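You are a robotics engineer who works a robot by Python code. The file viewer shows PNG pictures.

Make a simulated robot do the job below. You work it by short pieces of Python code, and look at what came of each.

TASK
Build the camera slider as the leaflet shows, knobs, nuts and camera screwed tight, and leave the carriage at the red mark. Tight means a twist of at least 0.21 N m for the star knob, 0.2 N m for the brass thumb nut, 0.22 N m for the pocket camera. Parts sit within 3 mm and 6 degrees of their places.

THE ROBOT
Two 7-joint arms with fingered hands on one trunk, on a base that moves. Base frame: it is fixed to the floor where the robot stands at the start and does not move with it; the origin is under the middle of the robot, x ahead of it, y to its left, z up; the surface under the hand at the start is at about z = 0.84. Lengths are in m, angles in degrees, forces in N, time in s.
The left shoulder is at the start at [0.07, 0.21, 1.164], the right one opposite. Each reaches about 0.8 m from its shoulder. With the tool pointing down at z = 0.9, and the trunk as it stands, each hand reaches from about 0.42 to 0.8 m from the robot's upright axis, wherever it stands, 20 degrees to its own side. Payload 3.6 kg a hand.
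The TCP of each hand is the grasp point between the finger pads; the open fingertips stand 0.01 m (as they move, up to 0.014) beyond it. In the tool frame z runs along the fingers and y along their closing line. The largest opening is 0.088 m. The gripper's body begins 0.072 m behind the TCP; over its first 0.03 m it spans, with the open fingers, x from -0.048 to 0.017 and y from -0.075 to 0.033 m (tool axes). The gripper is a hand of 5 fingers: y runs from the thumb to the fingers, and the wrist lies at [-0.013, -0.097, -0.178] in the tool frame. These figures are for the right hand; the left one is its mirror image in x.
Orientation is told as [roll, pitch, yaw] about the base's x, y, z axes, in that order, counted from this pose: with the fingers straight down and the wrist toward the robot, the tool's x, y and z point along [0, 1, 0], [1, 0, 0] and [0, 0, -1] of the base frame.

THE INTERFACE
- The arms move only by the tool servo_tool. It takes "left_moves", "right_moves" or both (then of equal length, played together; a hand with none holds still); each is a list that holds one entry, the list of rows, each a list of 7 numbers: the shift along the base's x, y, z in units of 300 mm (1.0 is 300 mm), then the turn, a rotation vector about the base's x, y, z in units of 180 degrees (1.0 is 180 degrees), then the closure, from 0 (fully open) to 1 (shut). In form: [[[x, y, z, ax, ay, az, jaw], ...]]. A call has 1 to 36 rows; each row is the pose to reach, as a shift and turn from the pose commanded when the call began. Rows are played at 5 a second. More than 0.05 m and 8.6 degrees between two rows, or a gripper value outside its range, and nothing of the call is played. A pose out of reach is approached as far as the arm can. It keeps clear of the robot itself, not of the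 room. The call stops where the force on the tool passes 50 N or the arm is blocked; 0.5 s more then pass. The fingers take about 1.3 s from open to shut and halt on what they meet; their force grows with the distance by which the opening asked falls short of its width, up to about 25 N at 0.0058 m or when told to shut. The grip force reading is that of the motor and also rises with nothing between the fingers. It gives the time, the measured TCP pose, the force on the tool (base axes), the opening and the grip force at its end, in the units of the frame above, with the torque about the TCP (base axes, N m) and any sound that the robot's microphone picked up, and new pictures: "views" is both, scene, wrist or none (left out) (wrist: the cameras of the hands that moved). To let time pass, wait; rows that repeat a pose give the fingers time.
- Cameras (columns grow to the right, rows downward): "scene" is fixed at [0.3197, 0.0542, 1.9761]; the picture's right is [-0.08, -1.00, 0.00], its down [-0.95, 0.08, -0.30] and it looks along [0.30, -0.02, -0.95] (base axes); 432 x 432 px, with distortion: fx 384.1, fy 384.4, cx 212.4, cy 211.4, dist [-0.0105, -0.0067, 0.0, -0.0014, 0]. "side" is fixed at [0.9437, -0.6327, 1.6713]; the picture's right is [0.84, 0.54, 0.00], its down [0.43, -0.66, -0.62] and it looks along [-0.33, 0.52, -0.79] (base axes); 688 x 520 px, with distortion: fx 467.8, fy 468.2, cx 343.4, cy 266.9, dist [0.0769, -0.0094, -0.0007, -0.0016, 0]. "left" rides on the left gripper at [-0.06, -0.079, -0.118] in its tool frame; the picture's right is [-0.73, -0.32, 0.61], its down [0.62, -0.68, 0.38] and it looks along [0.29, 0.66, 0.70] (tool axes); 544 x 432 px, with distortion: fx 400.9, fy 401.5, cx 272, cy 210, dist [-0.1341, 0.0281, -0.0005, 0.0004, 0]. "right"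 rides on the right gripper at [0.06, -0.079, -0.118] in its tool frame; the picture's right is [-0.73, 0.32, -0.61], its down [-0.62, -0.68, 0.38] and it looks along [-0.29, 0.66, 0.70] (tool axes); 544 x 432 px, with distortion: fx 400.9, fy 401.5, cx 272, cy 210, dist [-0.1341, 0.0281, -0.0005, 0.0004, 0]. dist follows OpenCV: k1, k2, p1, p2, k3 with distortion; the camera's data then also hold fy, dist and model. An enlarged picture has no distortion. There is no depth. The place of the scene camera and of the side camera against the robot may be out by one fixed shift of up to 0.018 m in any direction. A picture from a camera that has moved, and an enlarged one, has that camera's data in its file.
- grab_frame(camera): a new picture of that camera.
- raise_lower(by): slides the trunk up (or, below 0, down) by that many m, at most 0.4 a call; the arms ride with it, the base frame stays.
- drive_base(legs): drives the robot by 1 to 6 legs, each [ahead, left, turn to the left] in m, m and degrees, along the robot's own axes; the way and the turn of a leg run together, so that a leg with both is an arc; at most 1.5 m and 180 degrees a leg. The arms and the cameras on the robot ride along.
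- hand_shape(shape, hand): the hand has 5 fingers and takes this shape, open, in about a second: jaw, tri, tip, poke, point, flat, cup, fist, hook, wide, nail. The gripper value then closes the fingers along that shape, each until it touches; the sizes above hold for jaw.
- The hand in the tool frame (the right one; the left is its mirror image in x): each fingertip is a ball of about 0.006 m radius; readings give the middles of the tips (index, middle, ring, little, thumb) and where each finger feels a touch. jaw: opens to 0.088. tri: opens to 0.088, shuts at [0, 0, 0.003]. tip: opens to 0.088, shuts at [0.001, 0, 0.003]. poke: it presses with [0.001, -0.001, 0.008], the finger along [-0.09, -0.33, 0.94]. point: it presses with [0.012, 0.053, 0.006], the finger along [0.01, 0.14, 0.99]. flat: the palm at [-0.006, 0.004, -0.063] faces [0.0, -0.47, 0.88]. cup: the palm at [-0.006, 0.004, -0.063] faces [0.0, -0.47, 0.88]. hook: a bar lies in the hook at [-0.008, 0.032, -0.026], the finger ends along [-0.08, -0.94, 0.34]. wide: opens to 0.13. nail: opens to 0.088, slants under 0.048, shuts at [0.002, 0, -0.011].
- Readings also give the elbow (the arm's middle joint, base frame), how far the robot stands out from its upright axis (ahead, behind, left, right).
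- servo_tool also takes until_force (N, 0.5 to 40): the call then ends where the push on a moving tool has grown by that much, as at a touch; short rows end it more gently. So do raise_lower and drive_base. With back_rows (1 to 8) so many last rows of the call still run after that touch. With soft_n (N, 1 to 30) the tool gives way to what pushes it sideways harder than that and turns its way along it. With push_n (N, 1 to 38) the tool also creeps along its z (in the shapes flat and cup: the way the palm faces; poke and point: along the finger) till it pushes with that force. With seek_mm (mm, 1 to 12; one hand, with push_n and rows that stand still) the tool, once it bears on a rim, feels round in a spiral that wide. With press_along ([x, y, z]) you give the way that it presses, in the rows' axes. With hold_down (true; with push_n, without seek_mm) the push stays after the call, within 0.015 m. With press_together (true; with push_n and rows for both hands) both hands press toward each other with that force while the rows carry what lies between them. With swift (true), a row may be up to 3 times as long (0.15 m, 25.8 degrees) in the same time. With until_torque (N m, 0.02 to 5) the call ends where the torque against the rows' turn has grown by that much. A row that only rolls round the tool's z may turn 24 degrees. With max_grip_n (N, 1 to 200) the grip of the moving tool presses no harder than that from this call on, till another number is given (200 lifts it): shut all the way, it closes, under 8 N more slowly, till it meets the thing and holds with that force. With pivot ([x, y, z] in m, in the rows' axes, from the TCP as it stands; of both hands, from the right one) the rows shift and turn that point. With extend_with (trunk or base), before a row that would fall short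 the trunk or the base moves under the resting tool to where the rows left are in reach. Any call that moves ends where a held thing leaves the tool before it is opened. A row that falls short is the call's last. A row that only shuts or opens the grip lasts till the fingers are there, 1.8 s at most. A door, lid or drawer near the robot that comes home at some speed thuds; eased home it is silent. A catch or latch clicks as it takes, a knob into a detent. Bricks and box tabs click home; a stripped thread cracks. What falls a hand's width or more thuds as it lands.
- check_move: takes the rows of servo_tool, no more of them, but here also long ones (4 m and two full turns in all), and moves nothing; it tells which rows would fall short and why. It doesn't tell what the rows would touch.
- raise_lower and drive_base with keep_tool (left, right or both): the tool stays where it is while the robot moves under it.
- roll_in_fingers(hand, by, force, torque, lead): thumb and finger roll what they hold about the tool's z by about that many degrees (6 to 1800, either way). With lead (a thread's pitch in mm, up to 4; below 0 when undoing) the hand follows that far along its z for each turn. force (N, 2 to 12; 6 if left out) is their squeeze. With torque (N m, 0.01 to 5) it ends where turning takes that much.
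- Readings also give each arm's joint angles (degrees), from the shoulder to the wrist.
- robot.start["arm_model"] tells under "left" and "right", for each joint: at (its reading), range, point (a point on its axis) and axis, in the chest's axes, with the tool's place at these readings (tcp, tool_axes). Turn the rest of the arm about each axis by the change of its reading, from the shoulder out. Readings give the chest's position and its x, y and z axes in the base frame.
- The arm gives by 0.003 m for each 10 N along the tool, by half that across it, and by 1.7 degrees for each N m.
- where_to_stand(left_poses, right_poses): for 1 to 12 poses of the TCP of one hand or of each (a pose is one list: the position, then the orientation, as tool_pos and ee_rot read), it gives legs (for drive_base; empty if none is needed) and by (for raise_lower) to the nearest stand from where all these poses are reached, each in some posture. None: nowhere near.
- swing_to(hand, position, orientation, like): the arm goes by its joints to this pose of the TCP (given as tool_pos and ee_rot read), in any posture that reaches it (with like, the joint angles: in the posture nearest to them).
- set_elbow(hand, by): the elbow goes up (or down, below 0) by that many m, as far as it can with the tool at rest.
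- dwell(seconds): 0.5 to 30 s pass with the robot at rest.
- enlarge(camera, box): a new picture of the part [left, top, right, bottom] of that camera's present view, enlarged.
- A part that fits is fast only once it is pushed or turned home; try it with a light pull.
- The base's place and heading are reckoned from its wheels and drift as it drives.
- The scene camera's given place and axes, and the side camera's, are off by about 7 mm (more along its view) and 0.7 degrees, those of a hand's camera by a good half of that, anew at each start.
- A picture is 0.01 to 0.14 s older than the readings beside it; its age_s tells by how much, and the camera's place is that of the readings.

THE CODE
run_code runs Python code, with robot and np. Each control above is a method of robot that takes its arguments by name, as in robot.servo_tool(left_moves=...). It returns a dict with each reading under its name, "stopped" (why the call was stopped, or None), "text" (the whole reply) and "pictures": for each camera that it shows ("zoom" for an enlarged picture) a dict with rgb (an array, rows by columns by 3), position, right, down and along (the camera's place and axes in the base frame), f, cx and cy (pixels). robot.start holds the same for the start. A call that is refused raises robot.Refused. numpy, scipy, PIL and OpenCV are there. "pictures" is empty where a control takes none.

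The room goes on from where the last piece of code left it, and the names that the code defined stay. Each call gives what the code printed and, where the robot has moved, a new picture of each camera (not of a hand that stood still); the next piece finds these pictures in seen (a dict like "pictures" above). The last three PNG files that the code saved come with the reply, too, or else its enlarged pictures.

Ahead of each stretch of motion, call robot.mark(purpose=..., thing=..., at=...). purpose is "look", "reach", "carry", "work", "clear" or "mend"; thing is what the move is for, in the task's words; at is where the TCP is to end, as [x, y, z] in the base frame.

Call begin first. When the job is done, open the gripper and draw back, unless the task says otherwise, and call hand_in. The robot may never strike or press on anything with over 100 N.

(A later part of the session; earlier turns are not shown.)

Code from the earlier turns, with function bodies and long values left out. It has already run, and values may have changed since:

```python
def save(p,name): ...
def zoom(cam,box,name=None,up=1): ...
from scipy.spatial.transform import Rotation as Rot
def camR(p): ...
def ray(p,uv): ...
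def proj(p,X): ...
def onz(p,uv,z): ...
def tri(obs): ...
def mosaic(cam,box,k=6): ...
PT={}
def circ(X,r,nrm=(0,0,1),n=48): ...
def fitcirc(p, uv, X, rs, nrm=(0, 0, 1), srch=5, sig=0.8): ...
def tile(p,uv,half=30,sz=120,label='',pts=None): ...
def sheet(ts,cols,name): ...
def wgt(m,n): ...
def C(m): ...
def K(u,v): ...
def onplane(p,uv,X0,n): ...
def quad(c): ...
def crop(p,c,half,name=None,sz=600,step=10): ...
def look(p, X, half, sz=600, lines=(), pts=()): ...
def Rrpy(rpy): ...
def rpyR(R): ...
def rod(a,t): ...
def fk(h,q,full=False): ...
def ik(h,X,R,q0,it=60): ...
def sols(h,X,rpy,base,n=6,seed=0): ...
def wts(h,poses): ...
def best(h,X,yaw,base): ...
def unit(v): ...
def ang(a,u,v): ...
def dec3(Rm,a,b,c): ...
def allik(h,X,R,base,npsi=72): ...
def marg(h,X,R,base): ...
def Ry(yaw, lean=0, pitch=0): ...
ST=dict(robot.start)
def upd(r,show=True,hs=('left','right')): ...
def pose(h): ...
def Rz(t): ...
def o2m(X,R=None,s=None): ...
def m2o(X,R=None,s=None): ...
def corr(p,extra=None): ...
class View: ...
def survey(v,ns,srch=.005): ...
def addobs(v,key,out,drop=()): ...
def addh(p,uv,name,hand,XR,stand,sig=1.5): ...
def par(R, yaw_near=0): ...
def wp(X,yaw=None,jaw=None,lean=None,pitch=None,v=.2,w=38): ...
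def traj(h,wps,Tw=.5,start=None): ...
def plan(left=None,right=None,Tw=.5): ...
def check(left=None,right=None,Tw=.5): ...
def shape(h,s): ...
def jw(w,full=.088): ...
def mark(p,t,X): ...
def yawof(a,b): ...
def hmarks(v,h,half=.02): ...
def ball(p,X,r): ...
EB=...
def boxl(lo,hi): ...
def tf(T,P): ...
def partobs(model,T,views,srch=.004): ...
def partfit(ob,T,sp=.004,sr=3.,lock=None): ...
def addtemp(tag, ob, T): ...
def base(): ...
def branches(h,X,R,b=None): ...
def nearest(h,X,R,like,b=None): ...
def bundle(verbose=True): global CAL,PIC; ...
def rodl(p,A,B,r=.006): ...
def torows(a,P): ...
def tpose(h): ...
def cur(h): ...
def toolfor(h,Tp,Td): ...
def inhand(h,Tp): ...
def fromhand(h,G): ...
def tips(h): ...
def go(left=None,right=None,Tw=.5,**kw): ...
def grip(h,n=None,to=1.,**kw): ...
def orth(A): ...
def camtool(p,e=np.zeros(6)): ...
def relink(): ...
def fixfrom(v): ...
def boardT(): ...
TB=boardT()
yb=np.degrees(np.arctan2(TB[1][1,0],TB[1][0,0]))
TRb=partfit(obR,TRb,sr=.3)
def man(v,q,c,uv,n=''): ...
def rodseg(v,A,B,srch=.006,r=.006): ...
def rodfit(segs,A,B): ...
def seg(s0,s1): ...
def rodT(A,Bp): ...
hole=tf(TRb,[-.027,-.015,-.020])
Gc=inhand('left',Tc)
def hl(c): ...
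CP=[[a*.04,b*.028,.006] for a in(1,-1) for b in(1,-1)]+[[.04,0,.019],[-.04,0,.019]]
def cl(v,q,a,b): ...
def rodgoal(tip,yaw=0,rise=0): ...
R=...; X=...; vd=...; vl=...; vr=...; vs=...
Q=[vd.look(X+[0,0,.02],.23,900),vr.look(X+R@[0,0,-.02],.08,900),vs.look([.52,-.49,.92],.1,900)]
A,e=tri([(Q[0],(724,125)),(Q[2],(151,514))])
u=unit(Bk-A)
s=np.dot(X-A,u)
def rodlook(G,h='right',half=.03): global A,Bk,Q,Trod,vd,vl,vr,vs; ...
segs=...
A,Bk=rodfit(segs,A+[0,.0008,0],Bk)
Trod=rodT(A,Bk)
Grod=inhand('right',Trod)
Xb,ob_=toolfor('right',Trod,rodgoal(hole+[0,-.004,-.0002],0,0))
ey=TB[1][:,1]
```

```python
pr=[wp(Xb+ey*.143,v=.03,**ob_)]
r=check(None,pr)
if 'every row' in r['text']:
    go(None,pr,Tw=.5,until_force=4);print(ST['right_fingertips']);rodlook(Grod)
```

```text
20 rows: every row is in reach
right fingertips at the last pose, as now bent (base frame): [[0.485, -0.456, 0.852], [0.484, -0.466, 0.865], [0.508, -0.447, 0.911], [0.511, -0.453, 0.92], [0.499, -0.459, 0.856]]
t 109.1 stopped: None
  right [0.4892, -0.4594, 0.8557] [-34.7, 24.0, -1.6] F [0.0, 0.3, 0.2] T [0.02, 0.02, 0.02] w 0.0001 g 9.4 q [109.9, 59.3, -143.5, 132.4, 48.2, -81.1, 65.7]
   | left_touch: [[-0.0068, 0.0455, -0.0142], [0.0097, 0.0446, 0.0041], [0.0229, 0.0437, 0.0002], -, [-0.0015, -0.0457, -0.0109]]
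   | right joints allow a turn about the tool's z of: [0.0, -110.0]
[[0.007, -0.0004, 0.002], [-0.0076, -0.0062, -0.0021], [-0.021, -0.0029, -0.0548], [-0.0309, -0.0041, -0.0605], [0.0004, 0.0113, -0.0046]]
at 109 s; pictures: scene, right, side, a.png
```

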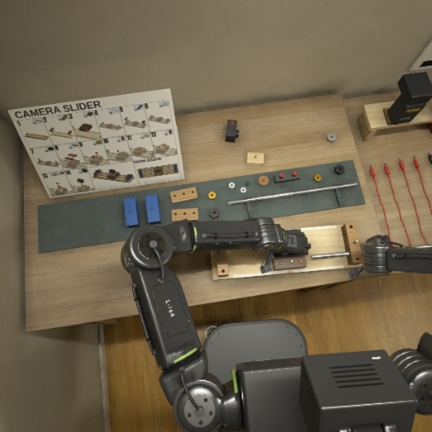

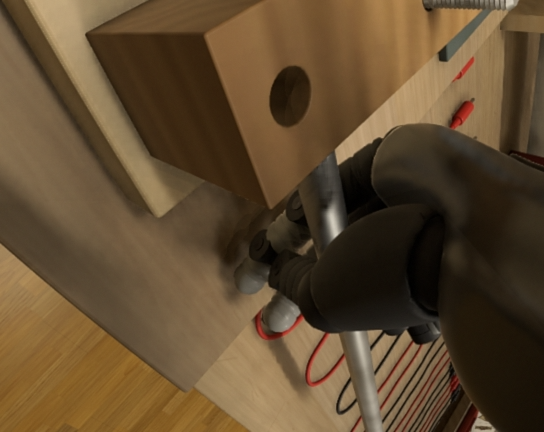

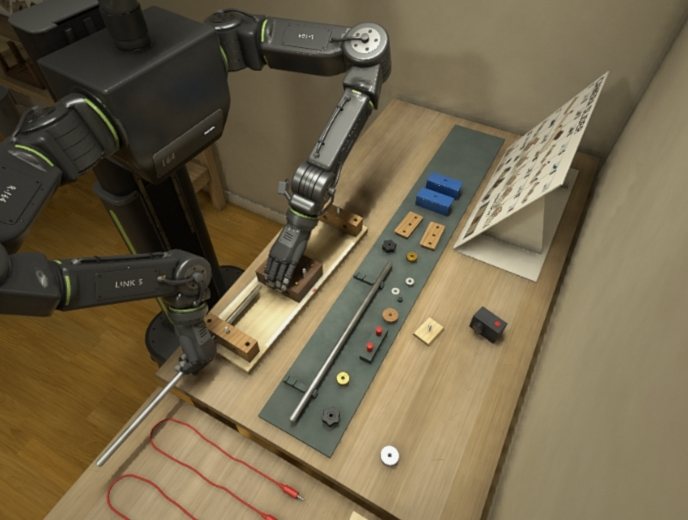

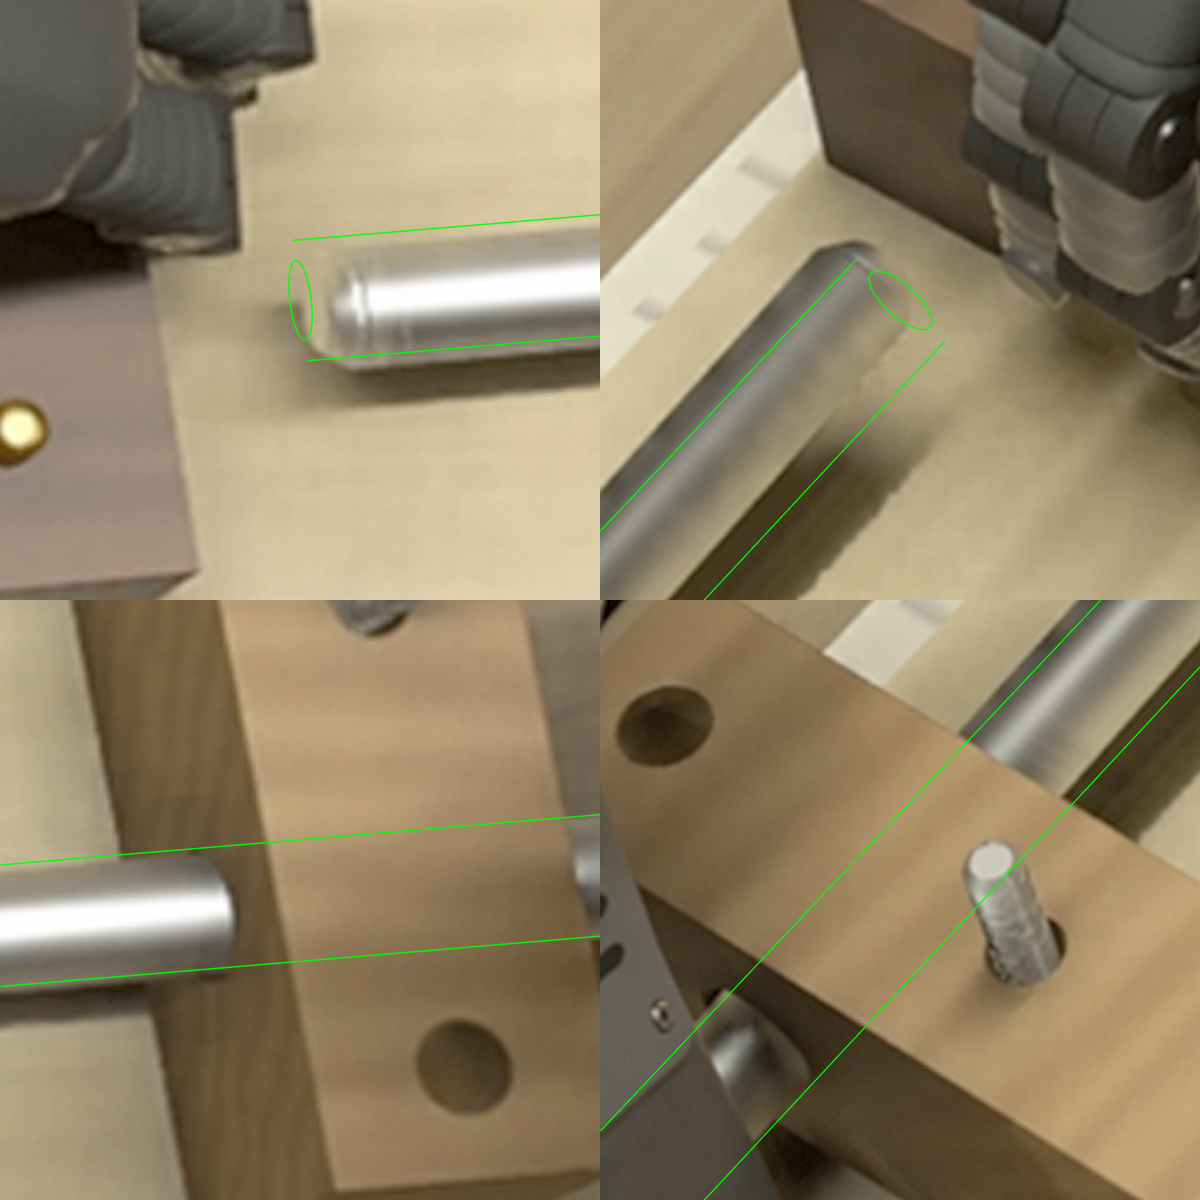

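```python
c=cur('right');Xg=hole+ey*(-.252)+[0,0,-.004]
pr=[wp(c[:3]+[0,0,.003],jaw=jw(.010),v=.006),wp(c[:3]+[.003,-.002,.010],jaw=jw(.028),v=.015),wp(c[:3]+[.010,-.07,.016],yb,lean=-17,pitch=22,jaw=jw(.032),v=.08,w=20),wp(Xg,yb,lean=0,pitch=20,v=.08,w=20)]
r=check(None,pr)
mark('reach','rear end of the first rod',Xg);go(None,pr,Tw=.4,max_grip_n=8);print(ST['right_fingertips'])
vl,vr,vs,vd=View('left'),View('right'),View('scene'),View('side')
A=hole+ey*.138+[0,0,.003];Bk=hole-ey*.27+[0,0,-.007];X,R=tpose('right')
Q=[v.look(A,.03,600,lines=rodl(v.c(),A,Bk)) for v in(vs,vd)]+[v.look(A+(Bk-A)*.78,.03,600,lines=rodl(v.c(),A,Bk)) for v in(vs,vd)]
sheet([q['rgb'] for q in Q],2,'a.png')
Q2=[vr.look(X,.035,600,lines=rodl(vr.c(),A+(Bk-A)*.8,Bk)),vl.look(A,.03,600,lines=rodl(vl.c(),A,Bk))];sheet([q['rgb'] for q in Q2],2,'b.png')
```

```text
19 rows: every row is in reach
right fingertips at the last pose, as now bent (base frame): [[0.501, -0.632, 0.875], [0.497, -0.647, 0.881], [0.518, -0.66, 0.93], [0.518, -0.67, 0.935], [0.514, -0.639, 0.877]]
t 114.1 stopped: None
  right [0.5017, -0.6405, 0.8775] [-0.1, 20.1, -0.4] F [0.9, 0.2, 0.2] T [-0.03, -0.02, 0.03] w 0.0316 g 0.0 q [115.5, 98.8, -128.4, 101.0, 82.0, -60.9, 4.8]
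   | left_touch: [[-0.0071, 0.0452, -0.0144], [0.0093, 0.0452, 0.0044], [0.0225, 0.0436, -0.0001], -, [-0.0009, -0.0448, -0.0119]]
   | right joints allow a turn about the tool's z of: [50.0, -70.0]
[[0.0065, 0.0218, 0.0024], [-0.0065, 0.0227, 0.0022], [-0.0205, -0.0062, -0.0456], [-0.0299, -0.007, -0.0521], [-0.0001, -0.0229, 0.0034]]
at 114 s; pictures: scene, right, side, a.png, b.png
```

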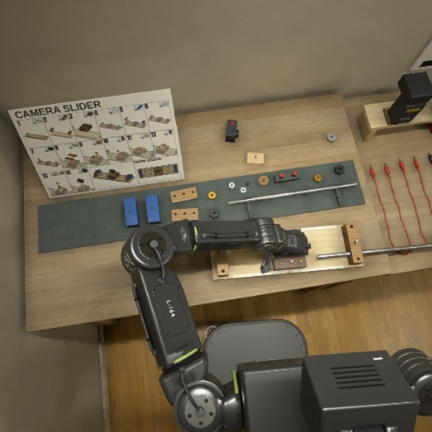

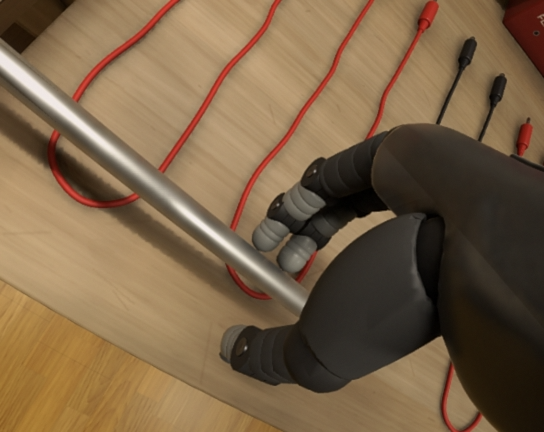

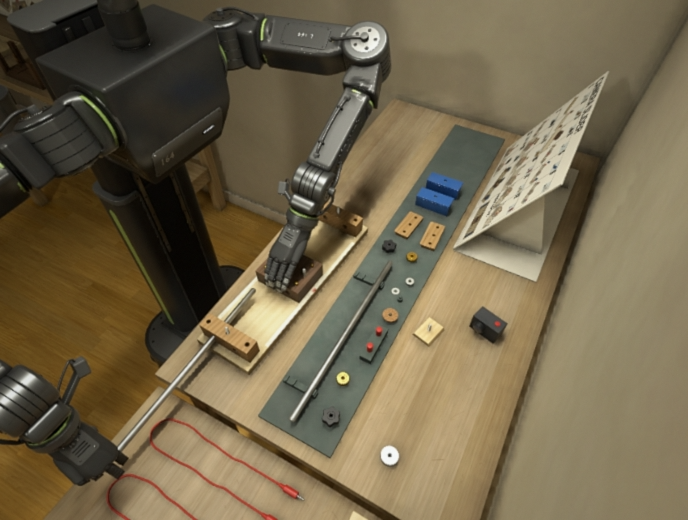

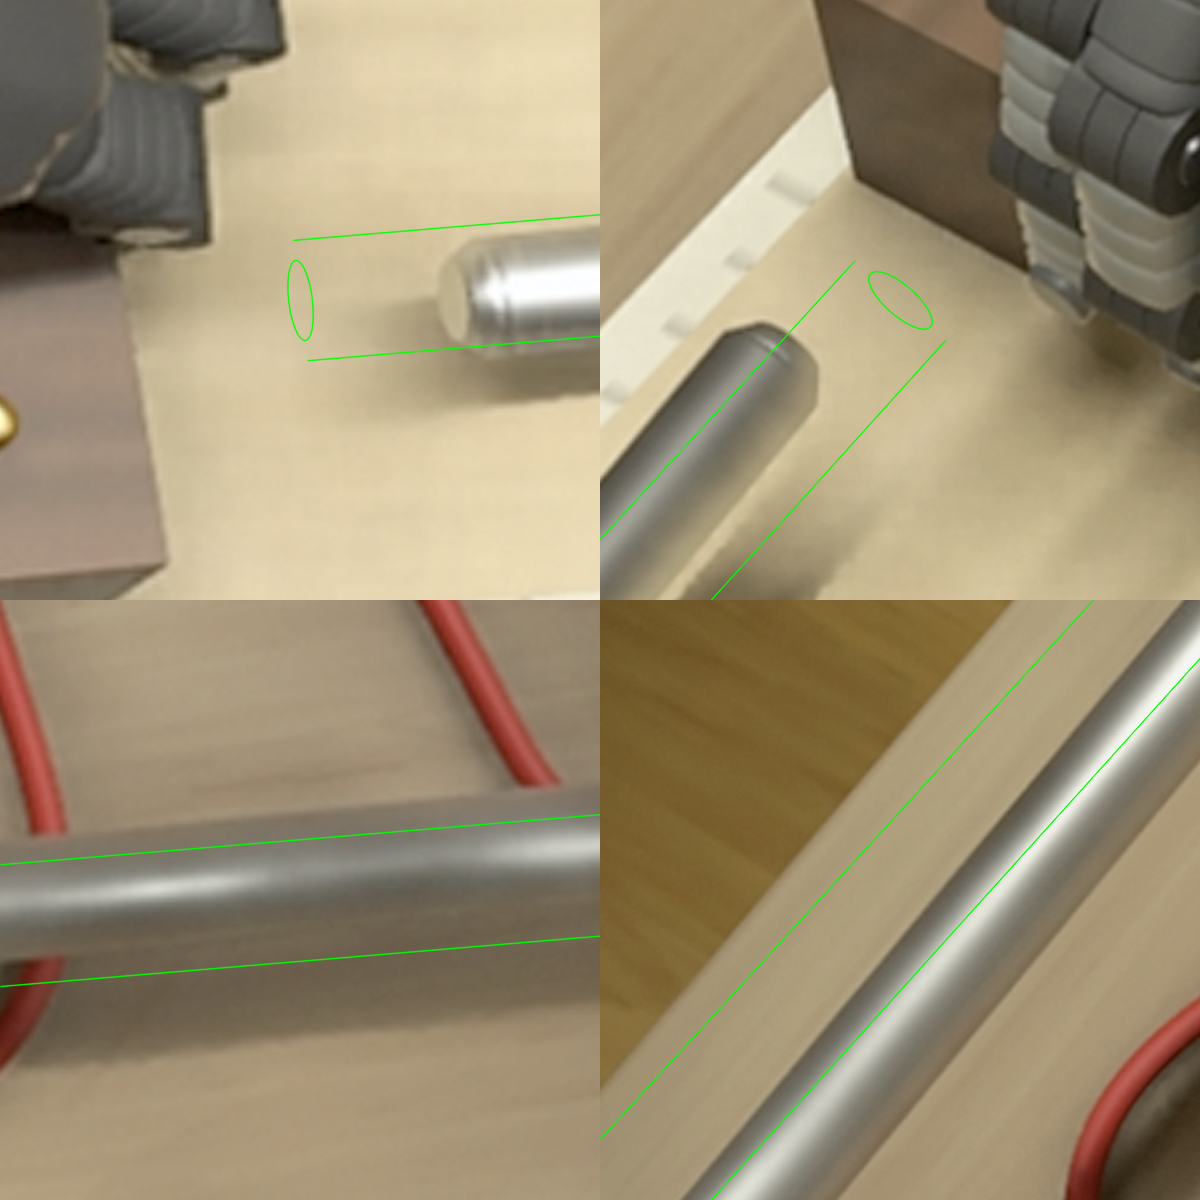

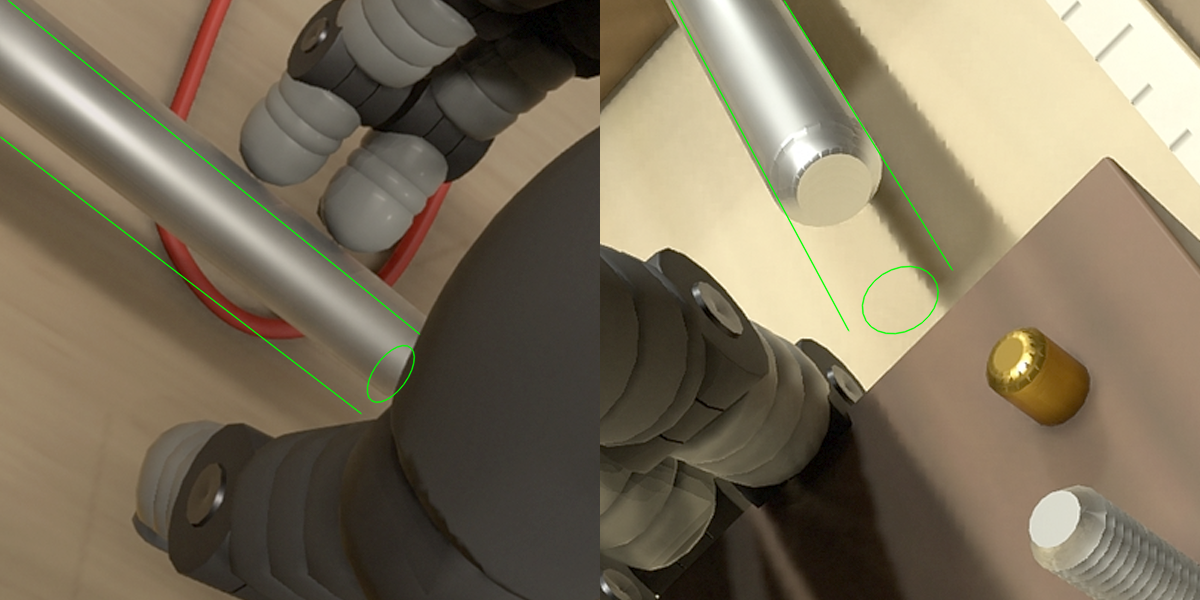

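```python
def regleft(v,key,names_T):
    # register a hand camera's view on the right block's holes
    ob,ts=partobs({n:EB[n] for n in('f','n','lf')},TRb,[v],.0025);return ob,ts
ob,ts=regleft(vl,None,None);sheet(ts,4,'a.png')
for n in('lf',): PT['ca_R_'+n]=tf(TRb,EB[n][0])
addobs(vl,'left7',{'ca_R_'+o[3]:o[2] for o in ob if o[3] in('f','n')})
m_=vl.look(PT['mkN'],.01,300,pts=[PT['mkN']]);save(m_,'b.png')
bundle(False);fixfrom(vl)
A,e=tri([(vs.c(),vs.tov(Q[0],(453,300))),(vl.c(),vl.tov(Q2[1],(234,188)))]);print(A,e)
segs=[cl(vs,Q[0],(495,299),(590,287)),cl(vd,Q[1],(150,385),(20,528)),cl(vs,Q[2],(20,295),(580,247)),cl(vd,Q[3],(590,72),(160,575)),cl(vr,Q2[0],(20,55),(370,335)),cl(vl,Q2[1],(132,5),(222,160))]
A,Bk=rodfit(segs,A,A+[.003,-.408,-.03])
Tc=fromhand('left',Gc)
Q=[v.look(Tc[0]-[0,0,.01],.08,700,lines=[tf(Tc,l) for l in boxl([-.055,-.045,-.036],[.055,.045,0])],pts=tf(Tc,CP)) for v in(vl,vs,vd)];sheet([q['rgb'] for q in Q],2,'c.png');print(Tc[0],Rot.from_matrix(Tc[1]).as_euler('xyz',degrees=True))
```

```text
left true-read [ 0.4  2.  -0.9] true [ 0.524  -0.1819  0.8829]
[ 0.5022 -0.2627  0.8878] [0.0, 0.0]
rod tip [ 0.5014 -0.2627  0.8897] rear [ 0.5091 -0.6707  0.8605] yaw 1.09 rise 4.09 res [-0.21 -0.46 -0.27  0.53 -0.49  0.27 -0.44  0.35 -0.01  0.67  0.51  0.19]
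[ 0.532  -0.1821  0.8961] [-0.0075  0.1115  0.1347]
at 114 s; pictures: a.png, b.png, c.png
```

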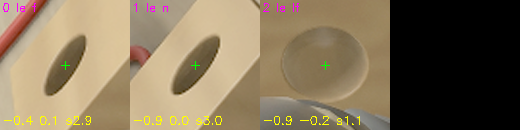

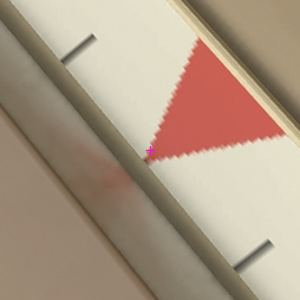

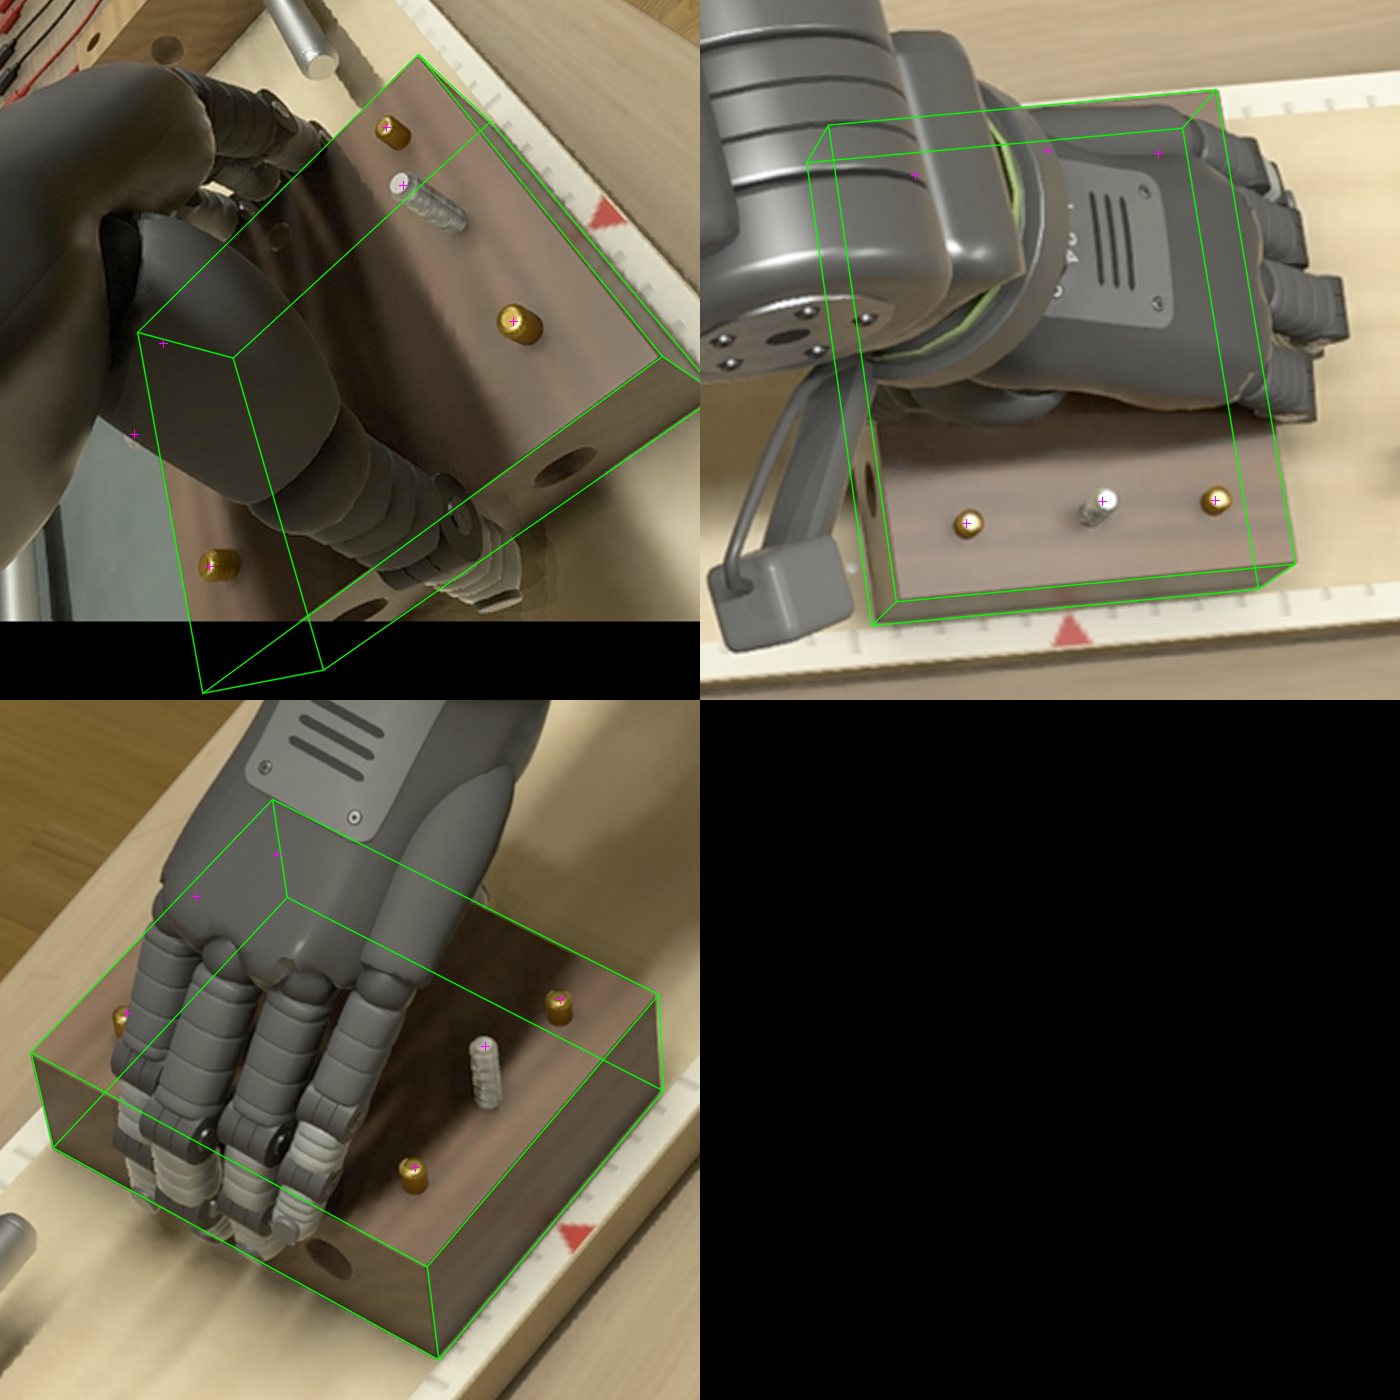

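```python
u=unit(A-Bk);P_=Bk+u*.019;Rg=Ry(yb+1.1,4,20);Xg=P_-Rg@[0,0,.002]
mark('reach','rear end of the first rod',Xg)
go(None,[wp(Xg,yb+1.1,lean=4,pitch=20,jaw=jw(.022),v=.03,w=10)],Tw=.3,show=False);grip('right',8)
X,R=tpose('right');Trod=rodT(A,X+R@[0,0,.002]);Grod=inhand('right',Trod)
Xb,ob_=toolfor('right',Trod,rodgoal(tf(TB,[-.027,-.0505,.0195])));print(Xb,ob_)
mark('work','first rod',Xb)
Xa=Xb-ey*.025
go(None,[wp(Xa,v=.025,w=5,**ob_),wp(Xb,v=.025)],Tw=.4,until_force=4);print(ST['right_fingertips'])
vl,vr,vs,vd=View('left'),View('right'),View('scene'),View('side')
A=tf(TB,[-.027,-.0505,.0195]);Bk=A-ey*.408
Q=[v.look(A,.02,500,lines=rodl(v.c(),A,Bk)) for v in(vs,vd,vl)];sheet([q['rgb'] for q in Q],3,'a.png')
```

```text
t 116.7 stopped: None
  right [0.5087, -0.6526, 0.8636] [4.2, 20.0, 1.2] F [-0.6, 0.6, -0.1] T [0.01, -0.06, 0.0] w 0.008 g 8.1 q [113.0, 95.2, -130.6, 93.0, 91.8, -55.5, -2.6]
   | left_mean force: [-0.4, 0.4, 5.46]
   | left_touch: [[-0.0066, 0.0459, -0.0145], [0.0096, 0.0444, 0.0042], [0.0207, 0.0443, 0.0003], -, [-0.0012, -0.0446, -0.0117]]
   | right_mean force: [0.15, -0.09, -0.2]
   | right_touch: [[0.0065, 0.0046, 0.003], [-0.0078, 0.0064, 0.0033], -, -, [0.0004, -0.0056, 0.0017]]
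   | right joints allow a turn about the tool's z of: [70.0, -60.0]
   tips [[0.0064, 0.0089, 0.0026], [-0.007, 0.0093, 0.0041], [-0.0211, -0.0051, -0.0488], [-0.0297, -0.0065, -0.054], [0.0003, -0.0112, 0.0015]]
[ 0.5039 -0.6235  0.8815] {'yaw': np.float64(-1.5031318668106406), 'lean': np.float64(-0.16197428350804732), 'pitch': np.float64(19.95954078943136)}
t 119.9 stopped: None
  right [0.505, -0.6217, 0.8815] [-0.2, 20.0, -1.5] F [-1.2, -0.8, 0.1] T [-0.04, -0.02, 0.02] w 0.0072 g 8.8 q [112.2, 98.2, -125.8, 104.3, 80.2, -60.6, 10.2]
   | left_touch: [[-0.0066, 0.0457, -0.0132], [0.0083, 0.0445, 0.0045], [0.0223, 0.0445, -0.0001], -, [-0.0014, -0.0447, -0.0112]]
   | right_touch: [[0.0072, 0.0059, 0.0036], [-0.007, 0.0044, 0.0031], -, -, [-0.0001, -0.0073, 0.0022]]
   | right joints allow a turn about the tool's z of: [40.0, -70.0]
[[0.0064, 0.0089, 0.0026], [-0.0076, 0.0092, 0.003], [-0.0213, -0.0052, -0.0546], [-0.0311, -0.0052, -0.0583], [0.0003, -0.0112, 0.0015]]
at 120 s; pictures: scene, right, side, a.png
```

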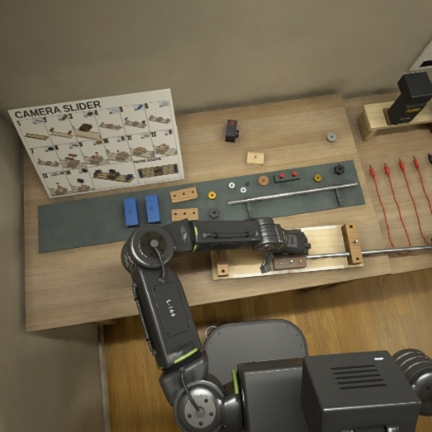

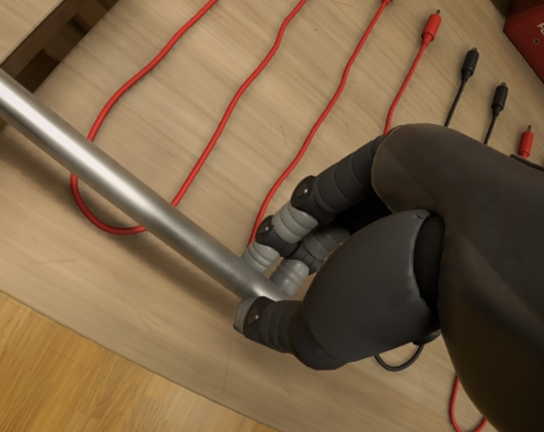

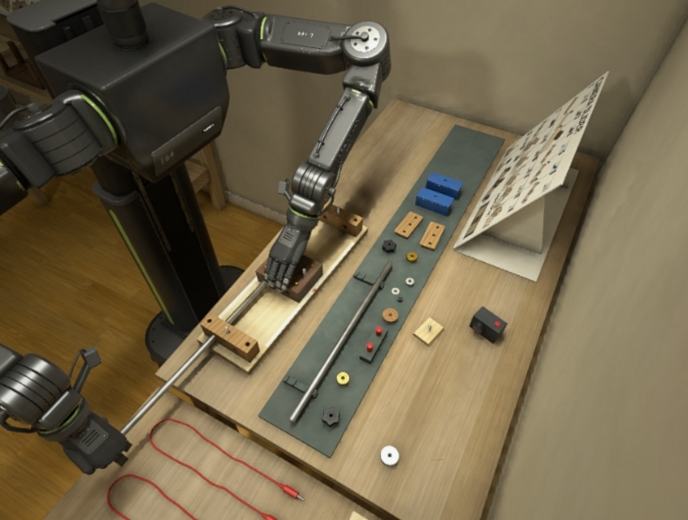

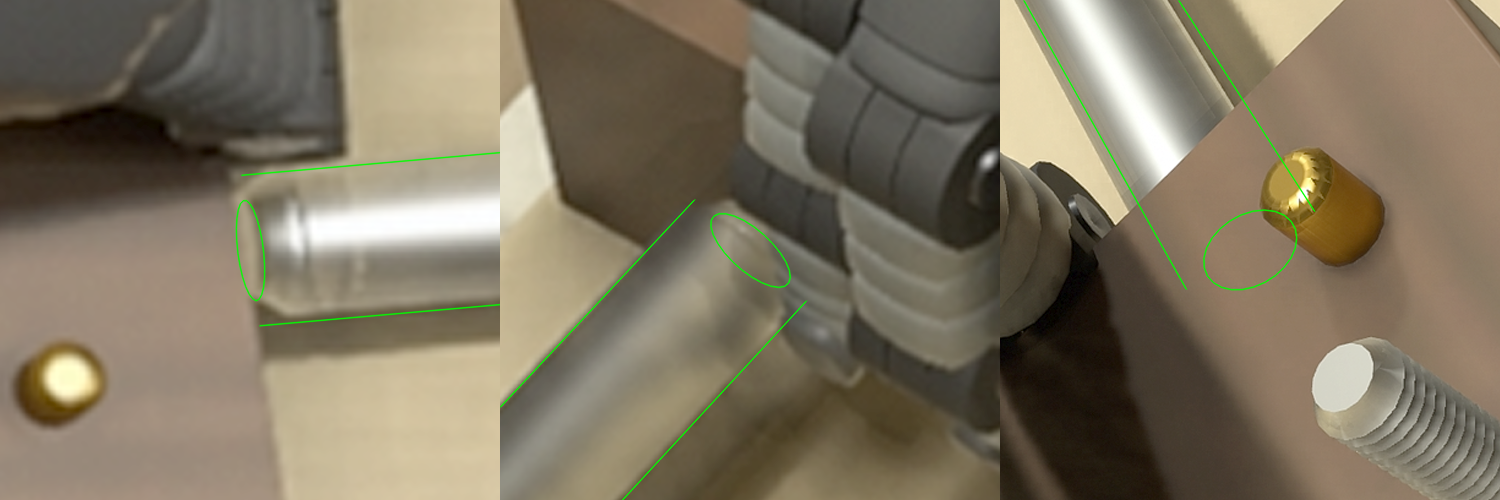

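```python
c=cur('right');cl_=cur('left')
pr=[wp(c[:3]+ey*.025,v=.015)]
r=check(None,[wp(c[:3]+ey*.207)])
mark('work','first rod',c[:3]+ey*.207)
r=go([wp(cl_[:3]+[0,0,.001],v=.002)],pr,Tw=.3,until_force=5)
if not r['stopped']:
    r=go(None,[wp(c[:3]+ey*.207+[-.0005,0,0],v=.03)],Tw=.5,until_force=5);print(ST['right_fingertips'])
```

```text
8 rows: every row is in reach
right fingertips at the last pose, as now bent (base frame): [[0.512, -0.409, 0.876], [0.512, -0.424, 0.876], [0.518, -0.437, 0.935], [0.519, -0.447, 0.939], [0.494, -0.415, 0.884]]
t 121.5 stopped: stopped in row 6 (right hand): the force on the tool changed by as much as was asked; the commanded pose now lies on the row's line, as far along as the tool got
  left [0.5247, -0.181, 0.8857] [0.0, 1.4, -92.9] F [-0.1, -0.8, 0.6] T [-0.03, 0.04, -0.01] w 0.0852 g 22.2 q [95.4, 21.5, -116.2, 108.9, 93.2, -30.0, -10.3]
  right [0.5044, -0.6148, 0.8801] [-0.1, 20.0, -1.5] F [0.3, 1.6, 0.2] T [-0.01, 0.02, 0.0] w 0.0058 g 7.2 q [111.5, 98.1, -125.4, 105.6, 79.5, -60.5, 11.7]
   | left_touch: [[-0.0063, 0.045, -0.014], [0.0088, 0.0456, 0.0043], [0.0221, 0.044, 0.0003], -, [-0.0007, -0.0455, -0.0109]]
   | right_touch: [[0.0076, 0.0055, 0.0032], [-0.0074, 0.0052, 0.0036], -, -, [-0.0014, -0.0081, 0.003]]
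   | left joints allow a turn about the tool's z of: [110.0, 0.0]
   | right joints allow a turn about the tool's z of: [50.0, -70.0]
   | stopped in row 6 (right hand): the force on the tool changed by as much as was asked; the commanded pose now lies on the row's line, as far along as the tool got
at 122 s; pictures: scene, right, side
```

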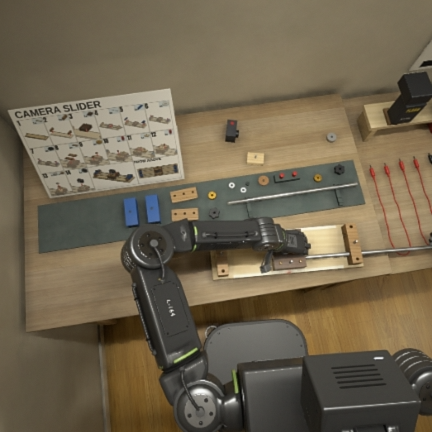

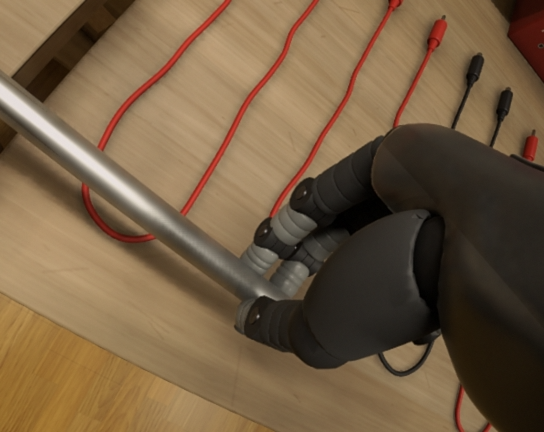

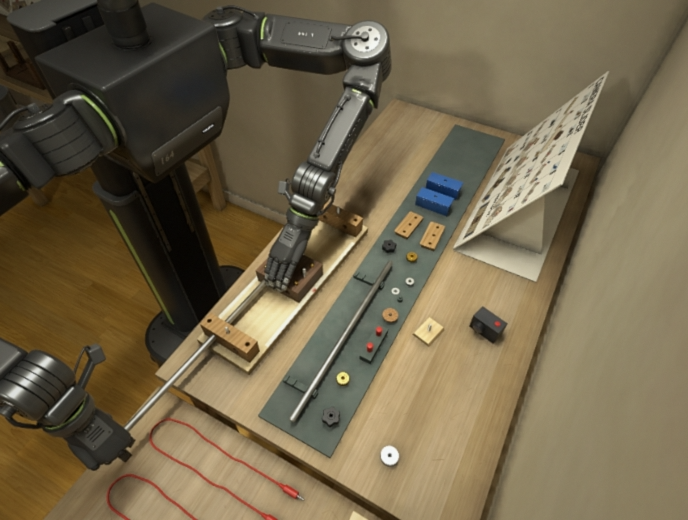

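```python
vl,vr,vs,vd=View('left'),View('right'),View('scene'),View('side')
A=tf(TB,[-.027,-.043,.0195]);Bk=A-ey*.408;Tc=(tf(TB,[0,0,.036]),TB[1]);hc=tf(Tc,[-.027,-.045,-.017])
Q=[v.look(A,.02,600,lines=rodl(v.c(),A,Bk)+[circ(hc,.0062,(0,1,0))]+[tf(Tc,l) for l in boxl([-.055,-.045,-.036],[.055,.045,0])]) for v in(vs,vd,vl)]
Q.append(vd.look(tf(Tc,[.035,-.045,-.017]),.03,600,lines=[circ(tf(Tc,[.027,-.045,-.017]),.0062,(0,1,0))]+[tf(Tc,l) for l in boxl([-.055,-.045,-.036],[.055,.045,0])]))
sheet([q['rgb'] for q in Q],2,'a.png')
Q2=[v.look(Tc[0]-[0,0,.01],.08,700,lines=[tf(Tc,l) for l in boxl([-.055,-.045,-.036],[.055,.045,0])],pts=tf(Tc,CP)) for v in(vs,vd)];sheet([q['rgb'] for q in Q2],2,'b.png')
print(tips('left'))
```

```text
[[ 0.5175 -0.2307  0.883 ]
 [ 0.5312 -0.2292  0.8806]
 [ 0.5443 -0.2293  0.8838]
 [ 0.5583 -0.2322  0.9018]
 [ 0.5267 -0.1303  0.8858]]
at 122 s; pictures: a.png, b.png
```

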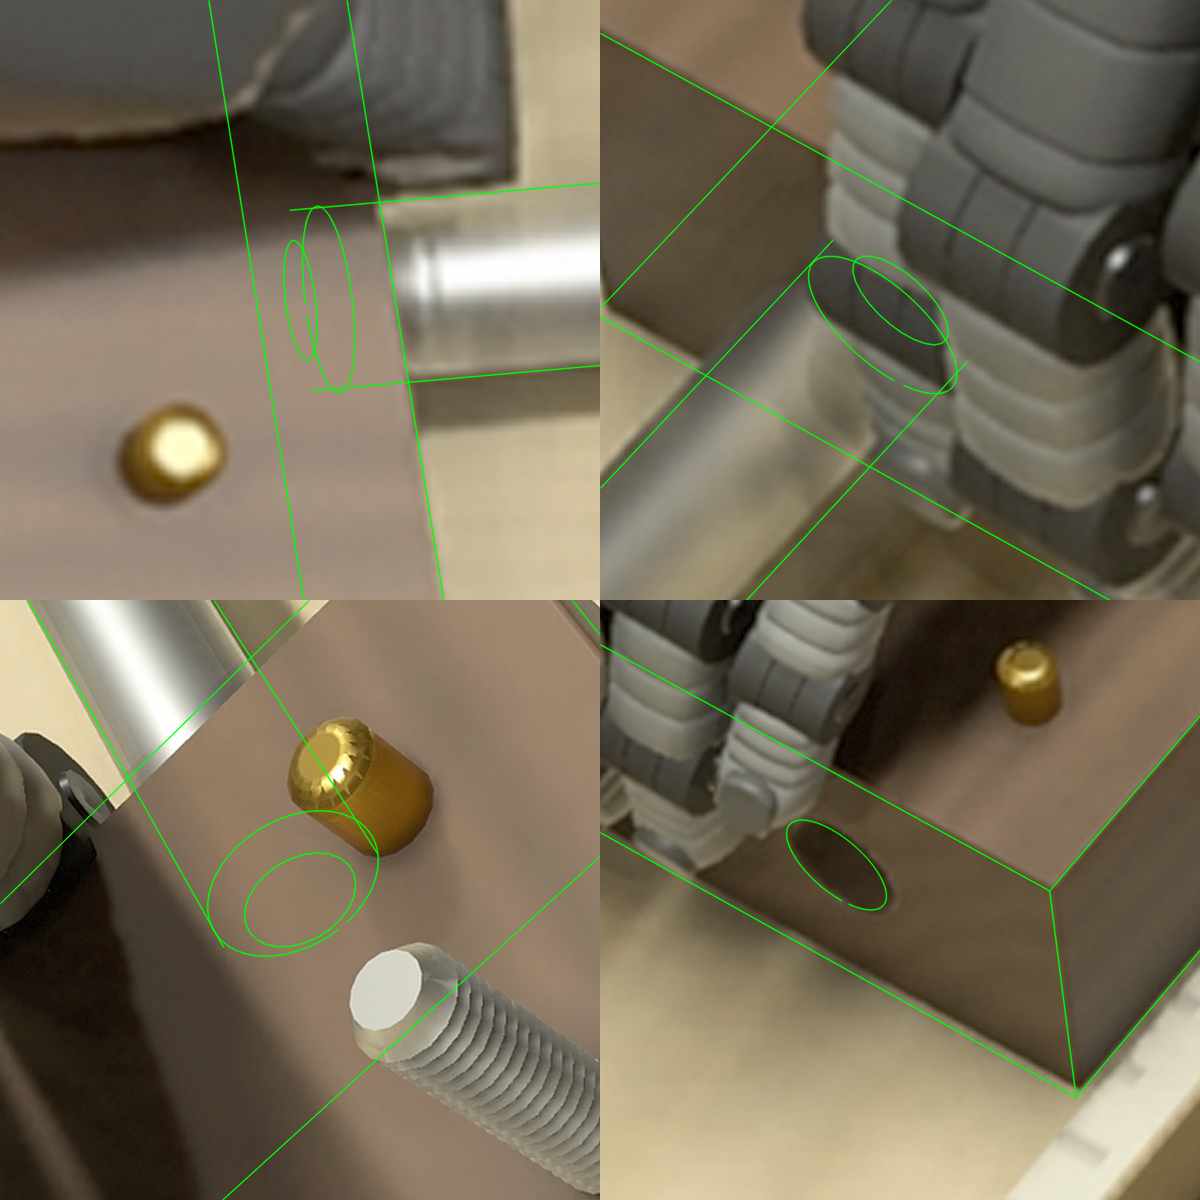

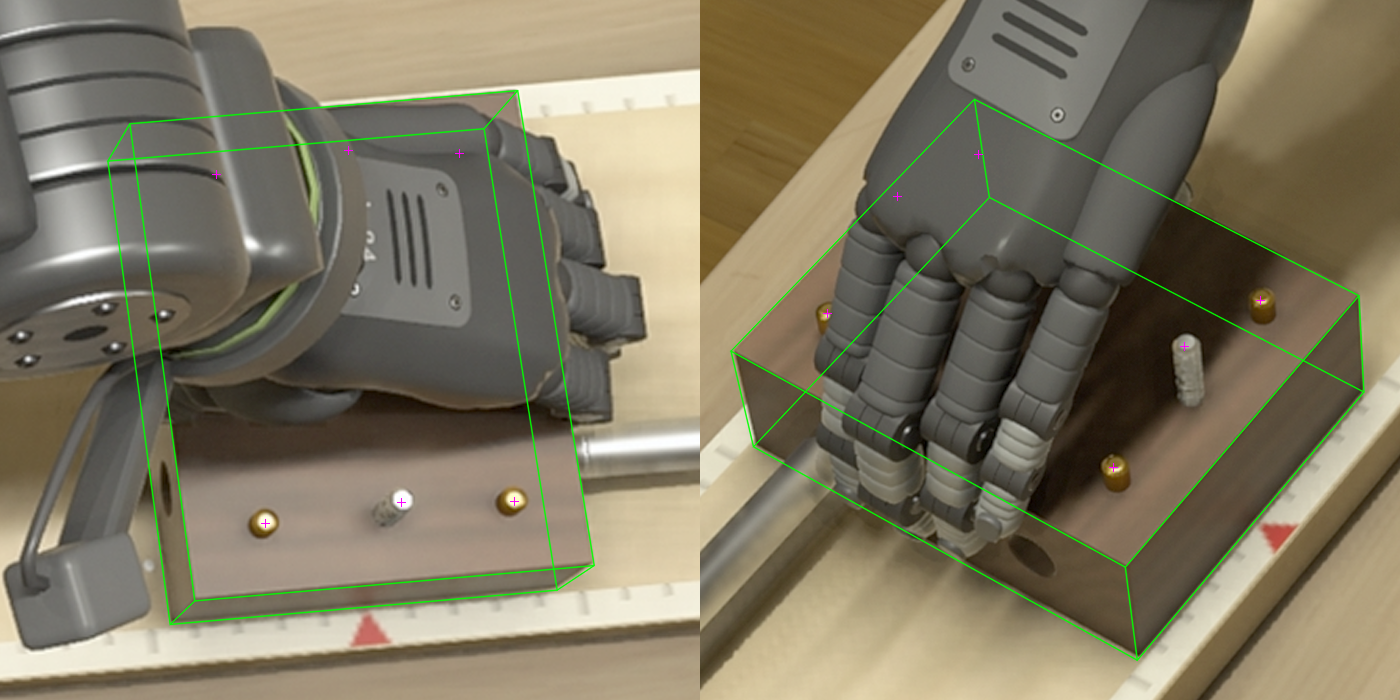

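```python
cl_=cur('left');print(cl_)
mark('work','carriage',cl_[:3])
go([wp(cl_[:3],jaw=jw(.099,.13)),wp(np.r_[.5275,cl_[1]-.0035,cl_[2]+.001],-88,lean=0,pitch=0,v=.01,w=10)],Tw=.3);print(tips('left'))
vl,vs,vd=View('left'),View('scene'),View('side')
Q2=[v.look(Tc[0]-[0,0,.01],.08,700,lines=[tf(Tc,l) for l in boxl([-.055,-.045,-.036],[.055,.045,0])],pts=tf(Tc,CP)) for v in(vs,vd,vl)]+[vd.look(A,.02,700,lines=rodl(vd.c(),A,Bk)+[circ(hc,.0062,(0,1,0))])];sheet([q['rgb'] for q in Q2],2,'b.png')
```

```text
[  0.5247  -0.181    0.8857 -92.9      0.       1.4      1.    ]
t 124.8 stopped: None
  left [0.5275, -0.1856, 0.8842] [0.0, 0.0, -87.9] F [0.9, 0.8, 0.7] T [0.0, -0.01, -0.02] w 0.0996 g 0.0 q [96.0, 21.8, -117.4, 110.2, 85.7, -27.4, 0.9]
   | right_touch: [[0.0065, 0.0059, 0.0029], [-0.0083, 0.0052, 0.0033], -, -, [-0.0009, -0.0072, 0.002]]
   | left joints allow a turn about the tool's z of: [0.0, 0.0]
[[ 0.5241 -0.2402  0.8866]
 [ 0.5388 -0.2392  0.8842]
 [ 0.5524 -0.2403  0.8874]
 [ 0.5653 -0.2364  0.9055]
 [ 0.5257 -0.1295  0.8878]]
at 125 s; pictures: scene, left, side, b.png
```

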